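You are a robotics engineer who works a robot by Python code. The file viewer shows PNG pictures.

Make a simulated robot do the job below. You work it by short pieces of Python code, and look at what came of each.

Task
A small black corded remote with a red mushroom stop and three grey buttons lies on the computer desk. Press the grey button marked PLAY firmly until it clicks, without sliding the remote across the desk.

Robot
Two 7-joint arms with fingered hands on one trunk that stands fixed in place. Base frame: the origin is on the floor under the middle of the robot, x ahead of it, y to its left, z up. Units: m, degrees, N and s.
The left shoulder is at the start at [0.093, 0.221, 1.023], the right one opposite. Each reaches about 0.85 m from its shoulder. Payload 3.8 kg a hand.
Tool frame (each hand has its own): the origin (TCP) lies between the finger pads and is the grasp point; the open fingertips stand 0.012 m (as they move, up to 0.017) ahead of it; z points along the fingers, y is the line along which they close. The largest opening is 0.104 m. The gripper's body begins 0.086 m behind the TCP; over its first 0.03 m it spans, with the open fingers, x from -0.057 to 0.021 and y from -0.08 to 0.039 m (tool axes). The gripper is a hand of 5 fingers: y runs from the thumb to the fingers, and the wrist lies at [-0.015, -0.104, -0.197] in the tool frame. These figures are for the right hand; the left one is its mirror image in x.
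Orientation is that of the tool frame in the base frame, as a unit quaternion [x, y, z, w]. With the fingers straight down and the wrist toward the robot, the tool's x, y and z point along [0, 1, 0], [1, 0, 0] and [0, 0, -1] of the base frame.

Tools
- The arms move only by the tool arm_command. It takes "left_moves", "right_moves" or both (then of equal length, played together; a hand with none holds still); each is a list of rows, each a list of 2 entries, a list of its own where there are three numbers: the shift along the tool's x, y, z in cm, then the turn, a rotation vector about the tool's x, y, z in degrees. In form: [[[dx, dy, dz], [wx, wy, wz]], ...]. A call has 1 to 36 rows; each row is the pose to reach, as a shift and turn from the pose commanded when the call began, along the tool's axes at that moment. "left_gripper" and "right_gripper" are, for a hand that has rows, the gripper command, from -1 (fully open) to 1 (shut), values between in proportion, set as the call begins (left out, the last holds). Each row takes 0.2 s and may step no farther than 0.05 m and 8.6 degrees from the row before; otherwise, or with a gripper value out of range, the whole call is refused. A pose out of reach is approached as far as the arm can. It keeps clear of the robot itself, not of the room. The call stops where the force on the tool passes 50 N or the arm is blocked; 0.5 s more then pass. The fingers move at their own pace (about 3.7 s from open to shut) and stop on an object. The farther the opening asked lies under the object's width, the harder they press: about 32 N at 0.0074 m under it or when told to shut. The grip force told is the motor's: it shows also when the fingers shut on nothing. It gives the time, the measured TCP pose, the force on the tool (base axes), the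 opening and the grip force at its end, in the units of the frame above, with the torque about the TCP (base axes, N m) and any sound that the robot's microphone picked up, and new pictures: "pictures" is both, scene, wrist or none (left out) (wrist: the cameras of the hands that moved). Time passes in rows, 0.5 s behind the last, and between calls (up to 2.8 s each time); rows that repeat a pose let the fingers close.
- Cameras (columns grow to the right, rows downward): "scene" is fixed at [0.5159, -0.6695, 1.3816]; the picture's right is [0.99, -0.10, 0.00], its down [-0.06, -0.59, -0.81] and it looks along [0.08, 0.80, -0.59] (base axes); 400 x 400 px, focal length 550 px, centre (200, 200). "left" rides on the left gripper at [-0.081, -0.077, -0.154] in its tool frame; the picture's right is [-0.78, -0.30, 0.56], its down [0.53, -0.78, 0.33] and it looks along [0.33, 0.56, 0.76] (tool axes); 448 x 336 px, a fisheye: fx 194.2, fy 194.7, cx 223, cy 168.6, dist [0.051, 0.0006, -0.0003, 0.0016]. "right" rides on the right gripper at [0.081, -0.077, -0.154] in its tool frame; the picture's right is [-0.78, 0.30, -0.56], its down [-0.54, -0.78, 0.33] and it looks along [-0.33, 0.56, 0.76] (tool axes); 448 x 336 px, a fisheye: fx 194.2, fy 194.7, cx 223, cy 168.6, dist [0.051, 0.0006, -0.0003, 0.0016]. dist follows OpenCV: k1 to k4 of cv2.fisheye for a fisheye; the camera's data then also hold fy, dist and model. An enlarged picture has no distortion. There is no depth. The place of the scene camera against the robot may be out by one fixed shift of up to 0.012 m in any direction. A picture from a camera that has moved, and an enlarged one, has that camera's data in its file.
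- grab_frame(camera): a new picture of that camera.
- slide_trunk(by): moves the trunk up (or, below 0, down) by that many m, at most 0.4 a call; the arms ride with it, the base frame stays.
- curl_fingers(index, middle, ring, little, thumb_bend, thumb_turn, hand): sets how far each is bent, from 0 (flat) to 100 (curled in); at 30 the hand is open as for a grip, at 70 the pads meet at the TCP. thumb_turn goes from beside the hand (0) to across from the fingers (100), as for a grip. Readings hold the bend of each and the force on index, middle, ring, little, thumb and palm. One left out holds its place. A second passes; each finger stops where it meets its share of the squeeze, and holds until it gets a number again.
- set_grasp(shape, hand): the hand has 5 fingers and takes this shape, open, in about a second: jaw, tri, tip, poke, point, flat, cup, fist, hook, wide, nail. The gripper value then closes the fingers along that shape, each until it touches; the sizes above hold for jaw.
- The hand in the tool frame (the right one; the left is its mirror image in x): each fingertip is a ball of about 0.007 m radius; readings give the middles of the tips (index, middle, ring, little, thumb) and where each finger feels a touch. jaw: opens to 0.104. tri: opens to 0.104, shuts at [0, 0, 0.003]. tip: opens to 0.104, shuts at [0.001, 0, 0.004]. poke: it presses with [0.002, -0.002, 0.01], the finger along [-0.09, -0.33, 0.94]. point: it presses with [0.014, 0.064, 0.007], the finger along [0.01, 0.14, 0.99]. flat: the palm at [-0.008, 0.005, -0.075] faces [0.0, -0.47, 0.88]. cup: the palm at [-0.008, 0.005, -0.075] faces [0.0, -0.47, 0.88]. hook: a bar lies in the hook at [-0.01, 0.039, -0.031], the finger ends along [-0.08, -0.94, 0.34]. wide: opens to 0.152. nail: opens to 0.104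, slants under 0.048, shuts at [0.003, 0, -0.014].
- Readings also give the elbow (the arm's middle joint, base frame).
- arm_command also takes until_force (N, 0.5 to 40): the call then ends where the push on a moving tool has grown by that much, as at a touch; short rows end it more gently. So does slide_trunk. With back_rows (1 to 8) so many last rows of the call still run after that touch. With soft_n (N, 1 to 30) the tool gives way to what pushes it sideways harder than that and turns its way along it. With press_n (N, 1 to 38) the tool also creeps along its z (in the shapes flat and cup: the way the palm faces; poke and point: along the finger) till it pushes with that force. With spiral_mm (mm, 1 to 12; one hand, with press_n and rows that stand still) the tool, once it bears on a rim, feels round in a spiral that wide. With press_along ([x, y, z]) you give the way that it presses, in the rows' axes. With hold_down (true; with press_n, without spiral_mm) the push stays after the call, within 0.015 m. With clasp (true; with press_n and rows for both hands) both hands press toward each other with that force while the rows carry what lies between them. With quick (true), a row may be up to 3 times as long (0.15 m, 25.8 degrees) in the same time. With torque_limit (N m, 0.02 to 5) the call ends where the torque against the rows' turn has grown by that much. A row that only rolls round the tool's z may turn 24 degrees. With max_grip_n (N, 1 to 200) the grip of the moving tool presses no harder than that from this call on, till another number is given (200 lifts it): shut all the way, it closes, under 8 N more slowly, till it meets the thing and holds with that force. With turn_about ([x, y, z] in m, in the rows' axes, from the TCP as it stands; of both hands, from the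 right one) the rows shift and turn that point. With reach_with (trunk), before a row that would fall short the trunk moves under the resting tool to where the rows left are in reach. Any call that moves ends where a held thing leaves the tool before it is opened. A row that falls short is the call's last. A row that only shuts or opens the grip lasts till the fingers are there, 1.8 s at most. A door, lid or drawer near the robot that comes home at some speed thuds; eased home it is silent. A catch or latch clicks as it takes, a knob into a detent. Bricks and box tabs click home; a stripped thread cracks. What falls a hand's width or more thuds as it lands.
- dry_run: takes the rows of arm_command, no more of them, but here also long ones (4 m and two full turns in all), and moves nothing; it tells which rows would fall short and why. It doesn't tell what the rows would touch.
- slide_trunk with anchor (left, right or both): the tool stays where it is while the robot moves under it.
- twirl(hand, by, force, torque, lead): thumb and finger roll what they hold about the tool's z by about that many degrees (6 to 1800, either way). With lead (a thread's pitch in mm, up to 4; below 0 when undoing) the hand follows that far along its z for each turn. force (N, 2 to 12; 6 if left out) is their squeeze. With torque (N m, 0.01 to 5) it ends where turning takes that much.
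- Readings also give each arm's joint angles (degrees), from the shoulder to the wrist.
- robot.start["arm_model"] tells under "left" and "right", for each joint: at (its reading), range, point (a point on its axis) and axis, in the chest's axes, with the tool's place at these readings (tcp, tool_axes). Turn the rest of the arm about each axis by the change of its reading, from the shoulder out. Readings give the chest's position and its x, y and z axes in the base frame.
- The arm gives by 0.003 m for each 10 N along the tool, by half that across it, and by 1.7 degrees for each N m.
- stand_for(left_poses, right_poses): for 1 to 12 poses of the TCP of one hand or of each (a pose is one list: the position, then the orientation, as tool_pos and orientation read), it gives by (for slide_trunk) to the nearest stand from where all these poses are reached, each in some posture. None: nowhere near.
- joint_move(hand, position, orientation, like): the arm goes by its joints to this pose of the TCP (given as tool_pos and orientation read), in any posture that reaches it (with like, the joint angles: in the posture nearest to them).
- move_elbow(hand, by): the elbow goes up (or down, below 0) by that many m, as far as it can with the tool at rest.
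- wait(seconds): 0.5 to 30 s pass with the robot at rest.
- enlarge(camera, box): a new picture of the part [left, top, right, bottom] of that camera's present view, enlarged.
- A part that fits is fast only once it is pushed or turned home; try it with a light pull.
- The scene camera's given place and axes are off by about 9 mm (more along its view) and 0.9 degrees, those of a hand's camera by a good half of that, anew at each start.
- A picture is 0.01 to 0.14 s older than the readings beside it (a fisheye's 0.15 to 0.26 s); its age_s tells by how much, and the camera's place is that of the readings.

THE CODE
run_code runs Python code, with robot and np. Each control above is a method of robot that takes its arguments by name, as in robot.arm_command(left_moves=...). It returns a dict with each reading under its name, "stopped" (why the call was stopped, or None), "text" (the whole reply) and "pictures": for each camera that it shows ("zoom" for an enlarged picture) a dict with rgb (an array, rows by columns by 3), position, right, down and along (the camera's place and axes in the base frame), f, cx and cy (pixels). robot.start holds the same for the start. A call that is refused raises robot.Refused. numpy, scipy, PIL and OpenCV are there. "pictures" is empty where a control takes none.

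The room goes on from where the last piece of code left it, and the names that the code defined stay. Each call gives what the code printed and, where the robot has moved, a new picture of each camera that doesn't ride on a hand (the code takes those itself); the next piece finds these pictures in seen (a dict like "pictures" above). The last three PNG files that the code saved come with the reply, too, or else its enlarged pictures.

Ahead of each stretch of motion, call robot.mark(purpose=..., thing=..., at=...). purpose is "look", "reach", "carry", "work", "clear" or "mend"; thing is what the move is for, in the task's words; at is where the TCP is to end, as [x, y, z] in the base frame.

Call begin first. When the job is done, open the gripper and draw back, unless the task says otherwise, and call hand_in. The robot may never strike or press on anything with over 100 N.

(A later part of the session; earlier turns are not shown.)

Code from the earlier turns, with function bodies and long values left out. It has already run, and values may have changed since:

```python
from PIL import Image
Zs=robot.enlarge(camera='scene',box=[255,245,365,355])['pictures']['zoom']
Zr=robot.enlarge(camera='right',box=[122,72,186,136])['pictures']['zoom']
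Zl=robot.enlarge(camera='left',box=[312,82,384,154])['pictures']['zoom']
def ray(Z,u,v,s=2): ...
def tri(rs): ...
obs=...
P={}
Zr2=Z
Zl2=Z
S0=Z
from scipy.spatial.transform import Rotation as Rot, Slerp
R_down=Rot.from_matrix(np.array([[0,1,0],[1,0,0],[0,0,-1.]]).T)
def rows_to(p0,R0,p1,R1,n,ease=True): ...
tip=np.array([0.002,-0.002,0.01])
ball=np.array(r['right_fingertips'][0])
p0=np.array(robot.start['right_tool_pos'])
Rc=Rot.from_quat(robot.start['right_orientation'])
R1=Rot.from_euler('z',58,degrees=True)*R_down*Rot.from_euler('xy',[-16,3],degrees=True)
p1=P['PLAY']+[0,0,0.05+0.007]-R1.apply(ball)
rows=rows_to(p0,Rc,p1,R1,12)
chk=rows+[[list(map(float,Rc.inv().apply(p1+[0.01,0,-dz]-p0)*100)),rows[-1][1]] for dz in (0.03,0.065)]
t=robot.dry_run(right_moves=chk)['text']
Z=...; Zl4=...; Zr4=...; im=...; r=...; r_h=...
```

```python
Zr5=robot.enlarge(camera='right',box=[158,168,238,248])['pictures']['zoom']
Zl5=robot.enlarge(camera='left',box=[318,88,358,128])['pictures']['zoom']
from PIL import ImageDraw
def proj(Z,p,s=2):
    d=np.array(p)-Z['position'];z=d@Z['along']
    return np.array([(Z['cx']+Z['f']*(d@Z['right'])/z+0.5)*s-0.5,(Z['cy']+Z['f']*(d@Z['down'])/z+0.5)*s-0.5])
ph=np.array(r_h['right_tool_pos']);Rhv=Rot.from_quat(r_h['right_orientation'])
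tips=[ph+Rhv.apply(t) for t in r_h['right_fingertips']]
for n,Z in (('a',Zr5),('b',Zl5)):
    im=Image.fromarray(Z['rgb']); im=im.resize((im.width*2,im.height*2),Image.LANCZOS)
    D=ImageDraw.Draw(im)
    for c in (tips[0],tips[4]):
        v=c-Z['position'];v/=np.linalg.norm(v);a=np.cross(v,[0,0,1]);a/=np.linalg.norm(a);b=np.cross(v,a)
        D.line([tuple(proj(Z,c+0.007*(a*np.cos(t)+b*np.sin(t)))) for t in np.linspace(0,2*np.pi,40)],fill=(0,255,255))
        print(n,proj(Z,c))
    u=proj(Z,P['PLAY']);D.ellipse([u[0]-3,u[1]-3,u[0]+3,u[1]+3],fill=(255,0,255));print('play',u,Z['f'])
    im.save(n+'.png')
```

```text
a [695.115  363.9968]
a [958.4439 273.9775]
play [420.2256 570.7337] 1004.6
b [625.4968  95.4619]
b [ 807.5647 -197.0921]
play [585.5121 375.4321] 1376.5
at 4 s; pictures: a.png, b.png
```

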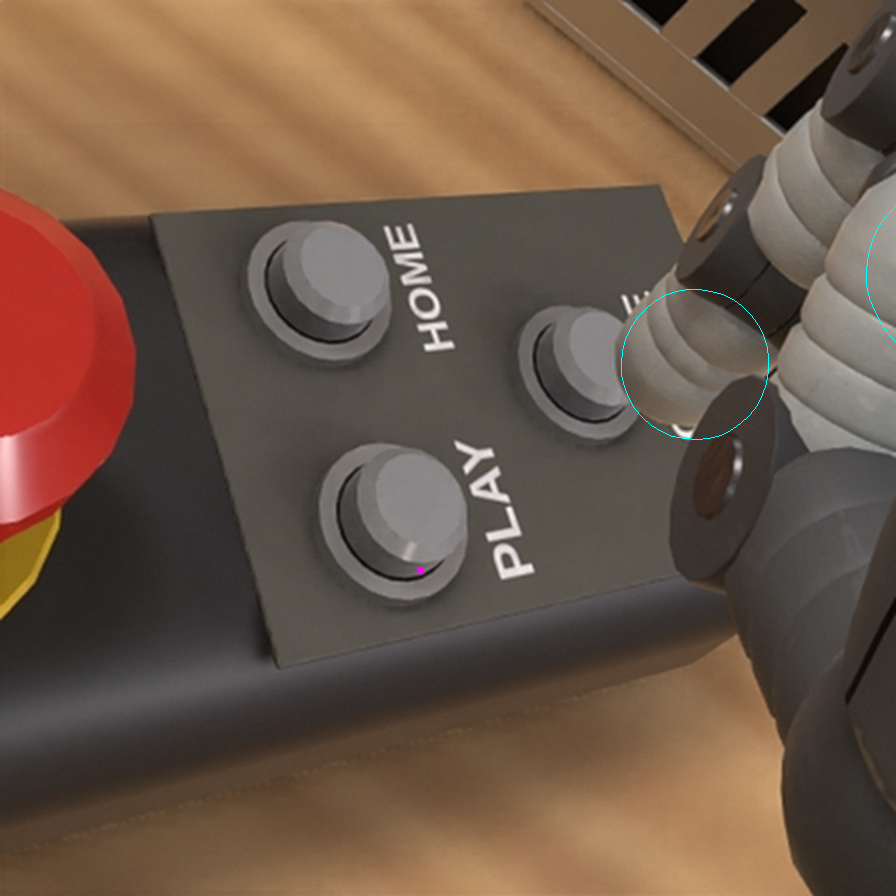

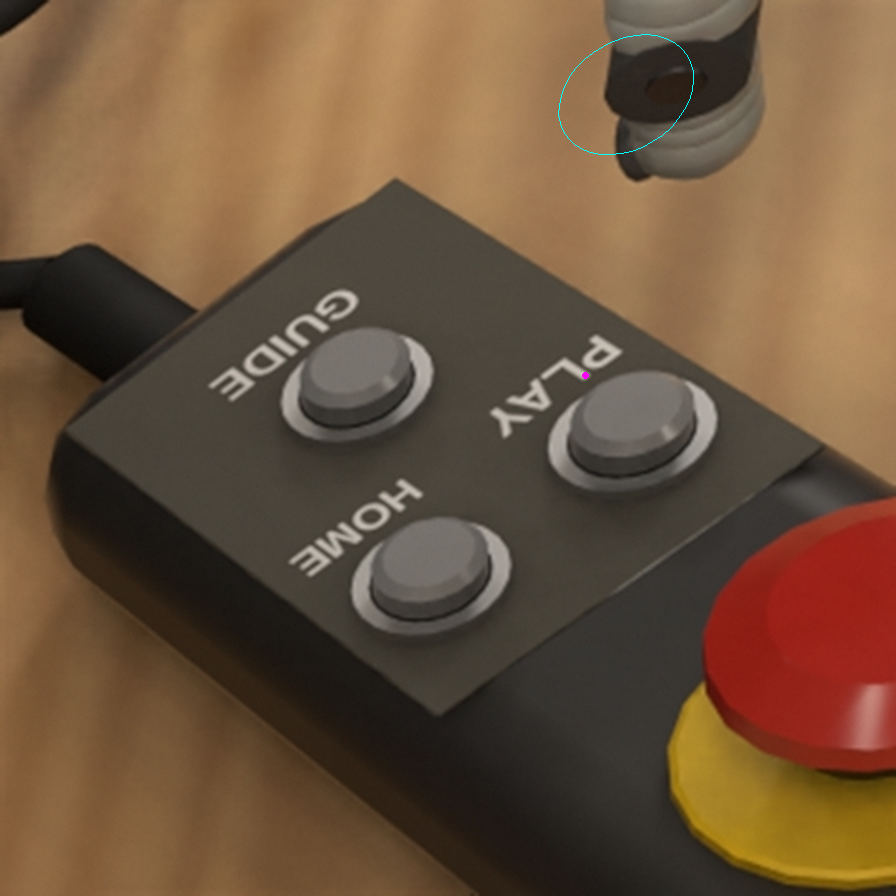

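```python
from scipy.optimize import least_squares
O=[]
for k,o in obs.items():
    for c,Z,uv in zip('srl',(Zs,Zr,Zl),o): O.append((c,Z,k,uv))
for k,uv in dict(PLAY=(417,495),HOME=(341,267),A=(151,215),B=(280,666),D=(659,185),idx=(690,354)).items(): O.append(('r',Zr5,k,uv))
for k,uv in dict(PLAY=(634,408),HOME=(431,553),GUIDE=(356,363),A=(438,715),B=(822,448),C=(395,178),D=(66,432),idx=(695,119)).items(): O.append(('l',Zl5,k,uv))
O+= [('r',Zr4,'th',(683,610)),('l',Zl4,'th',(436,307))]
O+= [('s',S0,'bx',(481,264)),('r',Zr2,'bx',(388,409)),('r',Zr2,'br',(808,559)),('l',Zl2,'br',(304,452)),('r',Zr2,'dc',(838,817)),('l',Zl2,'dc',(650,480))]
O+= [('s',S0,'lth',(287,128)),('s',S0,'rth',(14,475))]
pl=np.array(robot.start['left_tool_pos'])
fixed={'idx':tips[0],'th':tips[4],'lth':pl+Rc.apply(robot.start['left_fingertips'][4]),'rth':p0+Rc.apply(robot.start['right_fingertips'][4])}
init=dict(P);init.update(bx=[0.6716,0.1632,0.9077],br=[0.9179,-0.11,0.9175],dc=[0.7304,-0.3466,0.7509])
keys=list(init)
def res(x,verbose=False):
    cam={c:x[6*i:6*i+6] for i,c in enumerate('srl')}
    pts={k:x[18+3*i:21+3*i] for i,k in enumerate(keys)};pts.update(fixed)
    out=[]
    for c,Z,k,uv in O:
        M=np.array([Z['right'],Z['down'],Z['along']])
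        o,d=ray(Z,*uv);dc=M@d
        q=Rot.from_rotvec(cam[c][3:]).apply(M@(pts[k]-o)-cam[c][:3])
        e=np.cross(q,dc)
        sg=0.0004 if k in P else (0.0007 if k=='idx' else 0.0015)
        if verbose: print(c,k,round(np.linalg.norm(e)*1000,2),end='; ')
        out+=list(e/sg)
    for c in 'srl':
        f=1 if c=='s' else 0.55
        out+=list(cam[c][:3]/(0.007*f))+list(cam[c][3:]/np.radians(0.7*f))
    zs=np.array([pts[k][2] for k in 'ABCD']);out+=list((zs-zs.mean())/0.0005)
    out.append((pts['bx'][2]-pts['br'][2])/0.001)
    return np.array(out)
x0=np.concatenate([np.zeros(18)]+[init[k] for k in keys])
s=least_squares(res,x0,x_scale=0.01);res(s.x,True);print()
print(s.x[:18].reshape(3,6))
Q={k:s.x[18+3*i:21+3*i] for i,k in enumerate(keys)}
for k in Q:print(k,Q[k])
C=np.linalg.inv(s.jac.T@s.jac);print('sd',np.sqrt(np.diag(C))[18:21])
print('tip',tips[0],'delta',Q['PLAY']-tips[0])
print('red in tool at touch',Rhv.inv().apply(Q['red']-Q['PLAY']-[0,0,0.007])+r_h['right_fingertips'][0])
```

```text
s PLAY 0.28; r PLAY 0.35; l PLAY 0.14; s HOME 0.09; r HOME 0.44; l HOME 0.34; s GUIDE 0.16; r GUIDE 0.49; l GUIDE 0.3; s red 0.14; r red 0.19; l red 0.31; s A 0.29; r A 0.61; l A 0.21; s B 0.11; r B 0.76; l B 0.66; s C 0.16; r C 0.14; l C 0.11; s D 0.05; r D 0.46; l D 0.51; r PLAY 0.34; r HOME 0.19; r A 0.4; r B 0.22; r D 0.21; r idx 0.13; l PLAY 0.22; l HOME 0.28; l GUIDE 0.34; l A 0.2; l B 0.38; l C 0.16; l D 0.11; l idx 0.16; r th 0.9; l th 2.06; s bx 0.87; r bx 0.69; r br 1.64; l br 1.46; r dc 2.18; l dc 2.18; s lth 0.78; s rth 0.8; 
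[[-0.0056 -0.0033 -0.0052 -0.0013  0.0081  0.0086]
 [ 0.0011  0.0005 -0.006  -0.0033  0.0022  0.0026]
 [-0.0004 -0.0053  0.0063 -0.0025  0.0068  0.0025]]
PLAY [ 0.7366 -0.1134  0.7949]
HOME [ 0.7346 -0.0833  0.7946]
GUIDE [ 0.7697 -0.0956  0.7947]
red [ 0.6768 -0.1029  0.822 ]
A [ 0.716  -0.0719  0.7867]
B [ 0.7202 -0.1276  0.7865]
C [ 0.8003 -0.1215  0.7867]
D [ 0.7959 -0.0654  0.7866]
bx [0.6564 0.1548 0.9212]
br [ 0.92   -0.1054  0.9211]
dc [ 0.7444 -0.3504  0.7396]
sd [0.0008 0.0005 0.0012]
tip [ 0.737  -0.1208  0.8457] delta [-0.0004  0.0074 -0.0508]
red in tool at touch [ 0.0595 -0.0165 -0.0196]
at 4 s; pictures: none, as the robot has not moved
```

```python
d=Q['PLAY']+[0,0,0.007]-tips[0]
H=-d[2]
zs=list(np.linspace(0,H-0.006,9)[1:])+[H-0.003,H-0.001]+list(H+np.arange(0.0005,0.0126,0.0012))
rows=[]
for z in zs:
    t=min(1,z/0.030);s_=1-(1-t)**2
    rows.append([list(map(float,R1.inv().apply([d[0]*s_,d[1]*s_,-z])*100)),[0,0,0]])
print(len(rows))
robot.mark(purpose='work',thing='grey PLAY button of the remote',at=[float(x) for x in ph+d-[0,0,0.004]])
r=robot.arm_command(right_moves=rows,until_force=10);r_p=r
print(r['text'])
Z=robot.enlarge(camera='right',box=[165,155,255,245])['pictures']['zoom']
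im=Image.fromarray(Z['rgb']); im.resize((im.width*2,im.height*2),Image.LANCZOS).save('a.png')
Z=robot.enlarge(camera='left',box=[312,82,384,154])['pictures']['zoom']
im=Image.fromarray(Z['rgb']); im.resize((im.width*2,im.height*2),Image.LANCZOS).save('b.png')
```

```text
21
clock: 9.1
left_tool_pos: [0.5553, 0.1465, 1.0579]
left_orientation: [0.707, 0.707, 0.0, 0.0]
left_contact_force: [-0.1, 0.3, 1.3]
left_ft_torque: [0.01, 0.02, -0.01]
left_opening: 0.1036
left_grasp_force: 0.1
left_shape: jaw
left_bend: [30.0, 30.0, 30.0, 30.0, 30.0, 97.0]
left_finger forces: [0.1, 0.0, 0.0, 0.0, 0.0, 0.0]
left_fingertips: [[-0.0059, 0.0582, 0.0031], [0.011, 0.0593, 0.004], [0.0279, 0.0601, -0.0007], [0.0432, 0.0574, -0.0194], [-0.0007, -0.0592, 0.0021]]
left_joint angles: [101.2, 33.8, -41.4, 103.7, 58.2, -115.2, 47.4]
left_elbow: [0.3489, 0.3668, 1.0216]
right_tool_pos: [0.7386, -0.1171, 0.8035]
right_orientation: [0.275, 0.951, 0.142, 0.017]
right_contact_force: [-0.2, 0.3, 2.8]
right_ft_torque: [-0.01, -0.01, 0.02]
right_opening: 0.0
right_grasp_force: 0.1
right_shape: poke
right_bend: [71.0, 93.0, 95.0, 96.0, 100.0, 100.0]
right_finger forces: [3.1, 0.0, 0.0, 0.1, 0.1, 0.1]
right_fingertips: [[0.0022, 0.0007, 0.0031], [-0.009, -0.0043, -0.0472], [-0.0252, -0.0072, -0.0551], [-0.0368, -0.009, -0.0624], [0.0058, -0.0033, -0.0412]]
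right_touch: [[0.0015, -0.0013, 0.0085], -, -, -, -]
right_joint angles: [80.8, 21.8, -39.6, 50.4, 85.8, -65.0, -49.3]
right_elbow: [0.3574, -0.313, 0.9218]
right joints allow a turn about the tool's z of: [140.0, -10.0]
trunk travel left (down, up): [-0.118, 0.338]
chest position: [0.0552, 0.0004, 1.0352]
chest axes: [[0.9558, 0.0, -0.2939], [0.0, 1.0, -0.0001], [0.2939, 0.0001, 0.9558]]
heard: click
stopped in row 20 (right hand): the force on the tool changed by as much as was asked; the commanded pose now lies on the row's line, as far along as the tool got
at 9 s; pictures: scene, a.png, b.png
```

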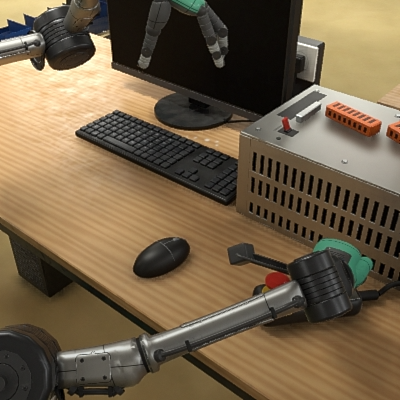

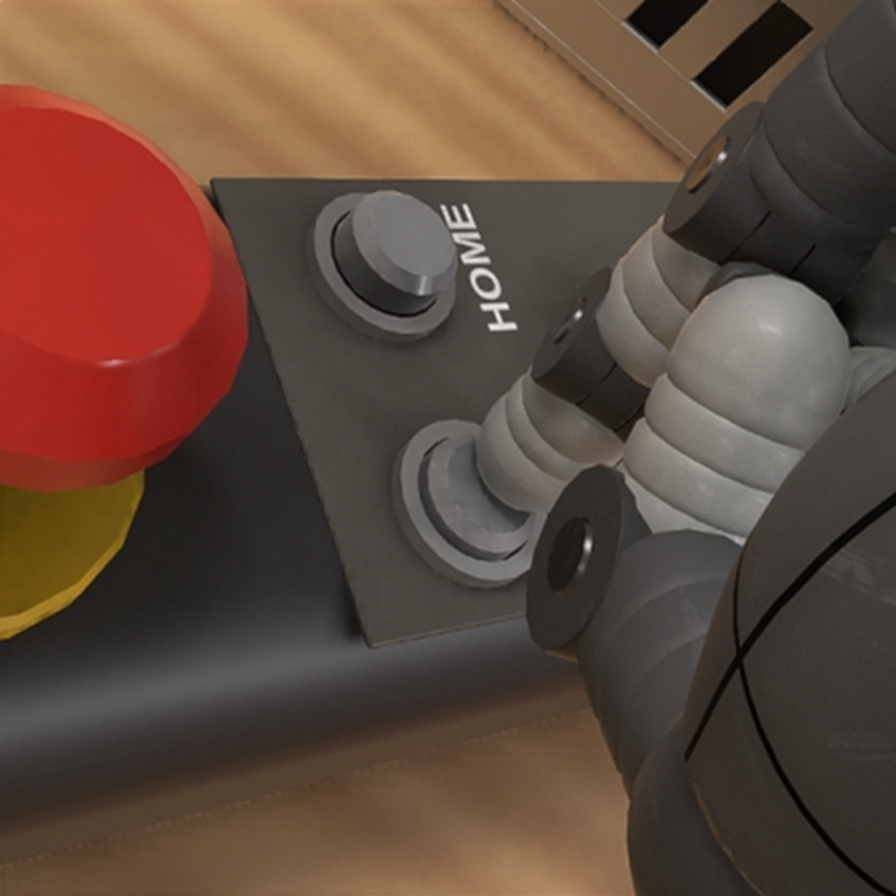

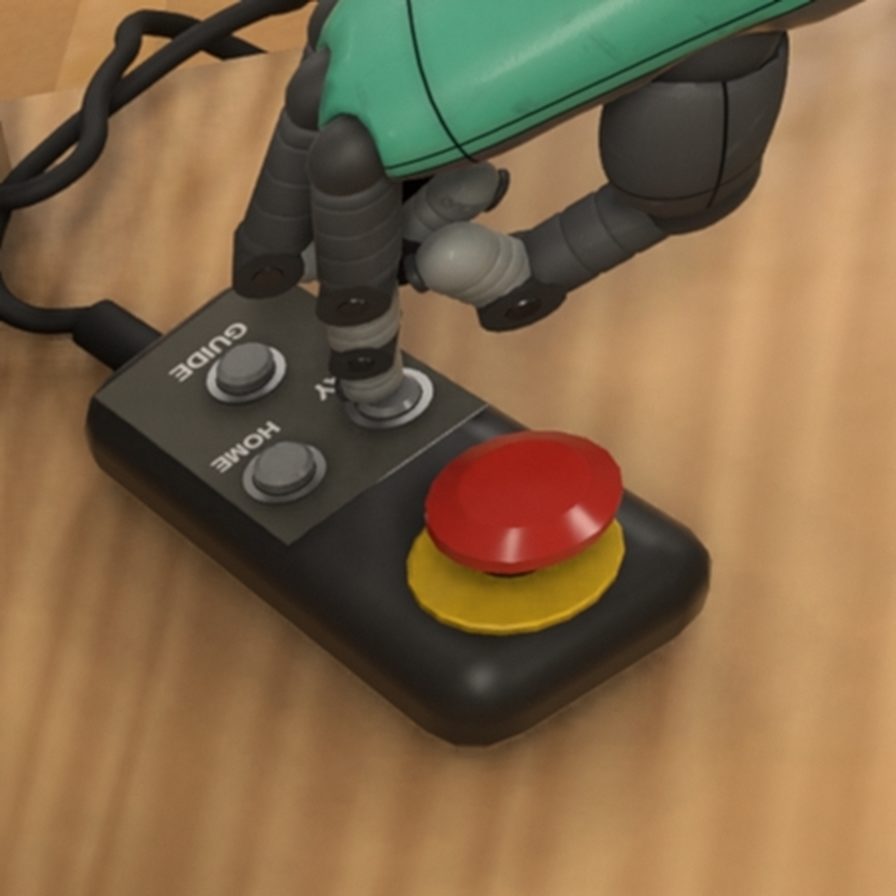

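```python
pc=np.array(r_p['right_tool_pos'])
offs=[[0,0,0.008],[0,0,0.03],[-0.003,-0.002,0.062],[-0.018,-0.012,0.097],[-0.045,-0.028,0.128],[-0.077,-0.047,0.152],[-0.105,-0.063,0.169],[-0.12,-0.072,0.177]]
rows=[[list(map(float,R1.inv().apply(o)*100)),[0,0,0]] for o in offs]
t=robot.dry_run(right_moves=rows)['text'];print(t)
assert t.startswith('every row')
robot.mark(purpose='clear',thing='grey PLAY button of the remote',at=[float(x) for x in pc+offs[-1]])
r=robot.arm_command(right_moves=rows);print([l for l in r['text'].split('\n') if not l.startswith('left')])
if r['stopped'] is None:
    r=robot.set_grasp(shape='jaw',hand='right');print([l for l in r['text'].split('\n') if not l.startswith('left')])
Z=robot.enlarge(camera='scene',box=[255,245,365,355])['pictures']['zoom']
Image.fromarray(np.hstack([Zs['rgb'],Z['rgb']])).save('a.png')
Z=robot.enlarge(camera='left',box=[312,82,384,154])['pictures']['zoom']
Image.fromarray(np.hstack([Zl['rgb'],Z['rgb']])).save('b.png')
```

```text
every row is in reach
right fingertips at the last pose, as now bent (base frame): [[0.618, -0.186, 0.976], [0.619, -0.209, 1.022], [0.631, -0.222, 1.028], [0.639, -0.231, 1.034], [0.608, -0.198, 1.018]]
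['clock: 11.2', 'right_tool_pos: [0.6182, -0.1884, 0.9777]', 'right_orientation: [0.276, 0.951, 0.142, 0.014]', 'right_contact_force: [-0.1, 0.0, 0.8]', 'right_ft_torque: [-0.02, -0.01, 0.01]', 'right_opening: 0.0', 'right_grasp_force: 0.0', 'right_shape: poke', 'right_bend: [71.0, 93.0, 95.0, 96.0, 100.0, 100.0]', 'right_finger forces: [0.0, 0.0, 0.0, 0.0, 0.0, 0.1]', 'right_fingertips: [[0.0022, 0.0007, 0.0031], [-0.009, -0.0043, -0.0472], [-0.0252, -0.0072, -0.0551], [-0.0368, -0.009, -0.0624], [0.0058, -0.0033, -0.0412]]', 'right_joint angles: [80.5, 45.0, -29.9, 87.6, 93.3, -81.3, -24.7]', 'right_elbow: [0.2998, -0.4176, 0.9502]', "right joints allow a turn about the tool's z of: [200.0, -70.0]", 'trunk travel left (down, up): [-0.118, 0.338]', 'chest position: [0.0556, 0.0003, 1.0356]', 'chest axes: [[0.9558, 0.0001, -0.2939], [-0.0001, 1.0, 0.0], [0.2939, 0.0, 0.9558]]']
['clock: 12.1', 'right_tool_pos: [0.6185, -0.1881, 0.9774]', 'right_orientation: [0.276, 0.951, 0.142, 0.013]', 'right_contact_force: [0.0, 0.7, 0.2]', 'right_ft_torque: [0.02, 0.02, -0.01]', 'right_opening: 0.0952', 'right_grasp_force: 0.0', 'right_shape: jaw', 'right_bend: [32.0, 34.0, 36.0, 40.0, 33.0, 98.0]', 'right_finger forces: [0.1, 0.1, 0.1, 0.1, 0.1, 0.0]', 'right_fingertips: [[0.0062, 0.0565, 0.0032], [-0.0109, 0.0538, 0.0055], [-0.0263, 0.0524, 0.0031], [-0.0433, 0.0489, -0.0155], [0.0009, -0.0584, 0.0023]]', 'right_joint angles: [80.6, 44.9, -29.9, 87.4, 93.4, -81.4, -24.8]', 'right_elbow: [0.2998, -0.4176, 0.9502]', 'trunk travel left (down, up): [-0.118, 0.338]', 'chest position: [0.0556, 0.0003, 1.0356]', 'chest axes: [[0.9559, 0.0, -0.2939], [0.0, 1.0, 0.0], [0.2939, 0.0, 0.9559]]']
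at 12 s; pictures: scene, a.png, b.png
```

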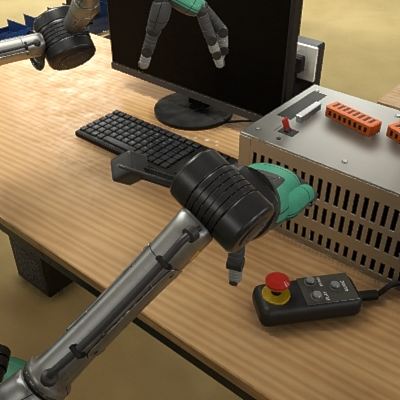

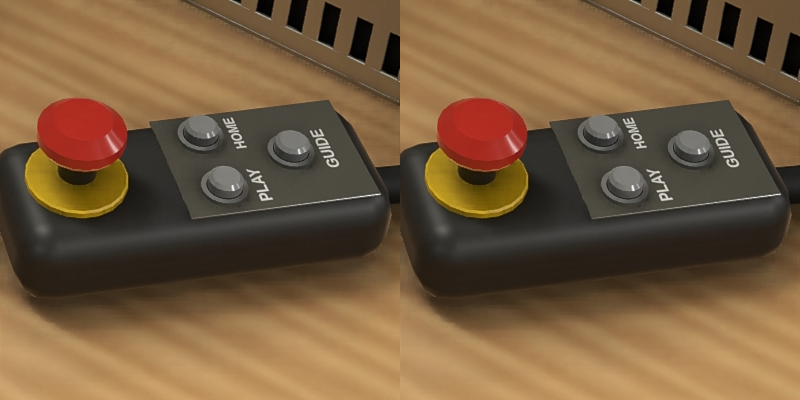

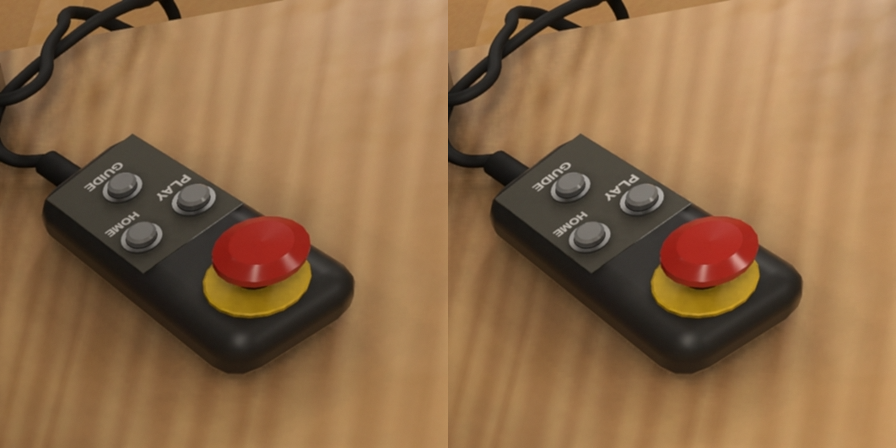

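Request:
hand_in()

```text
Handed in.
```

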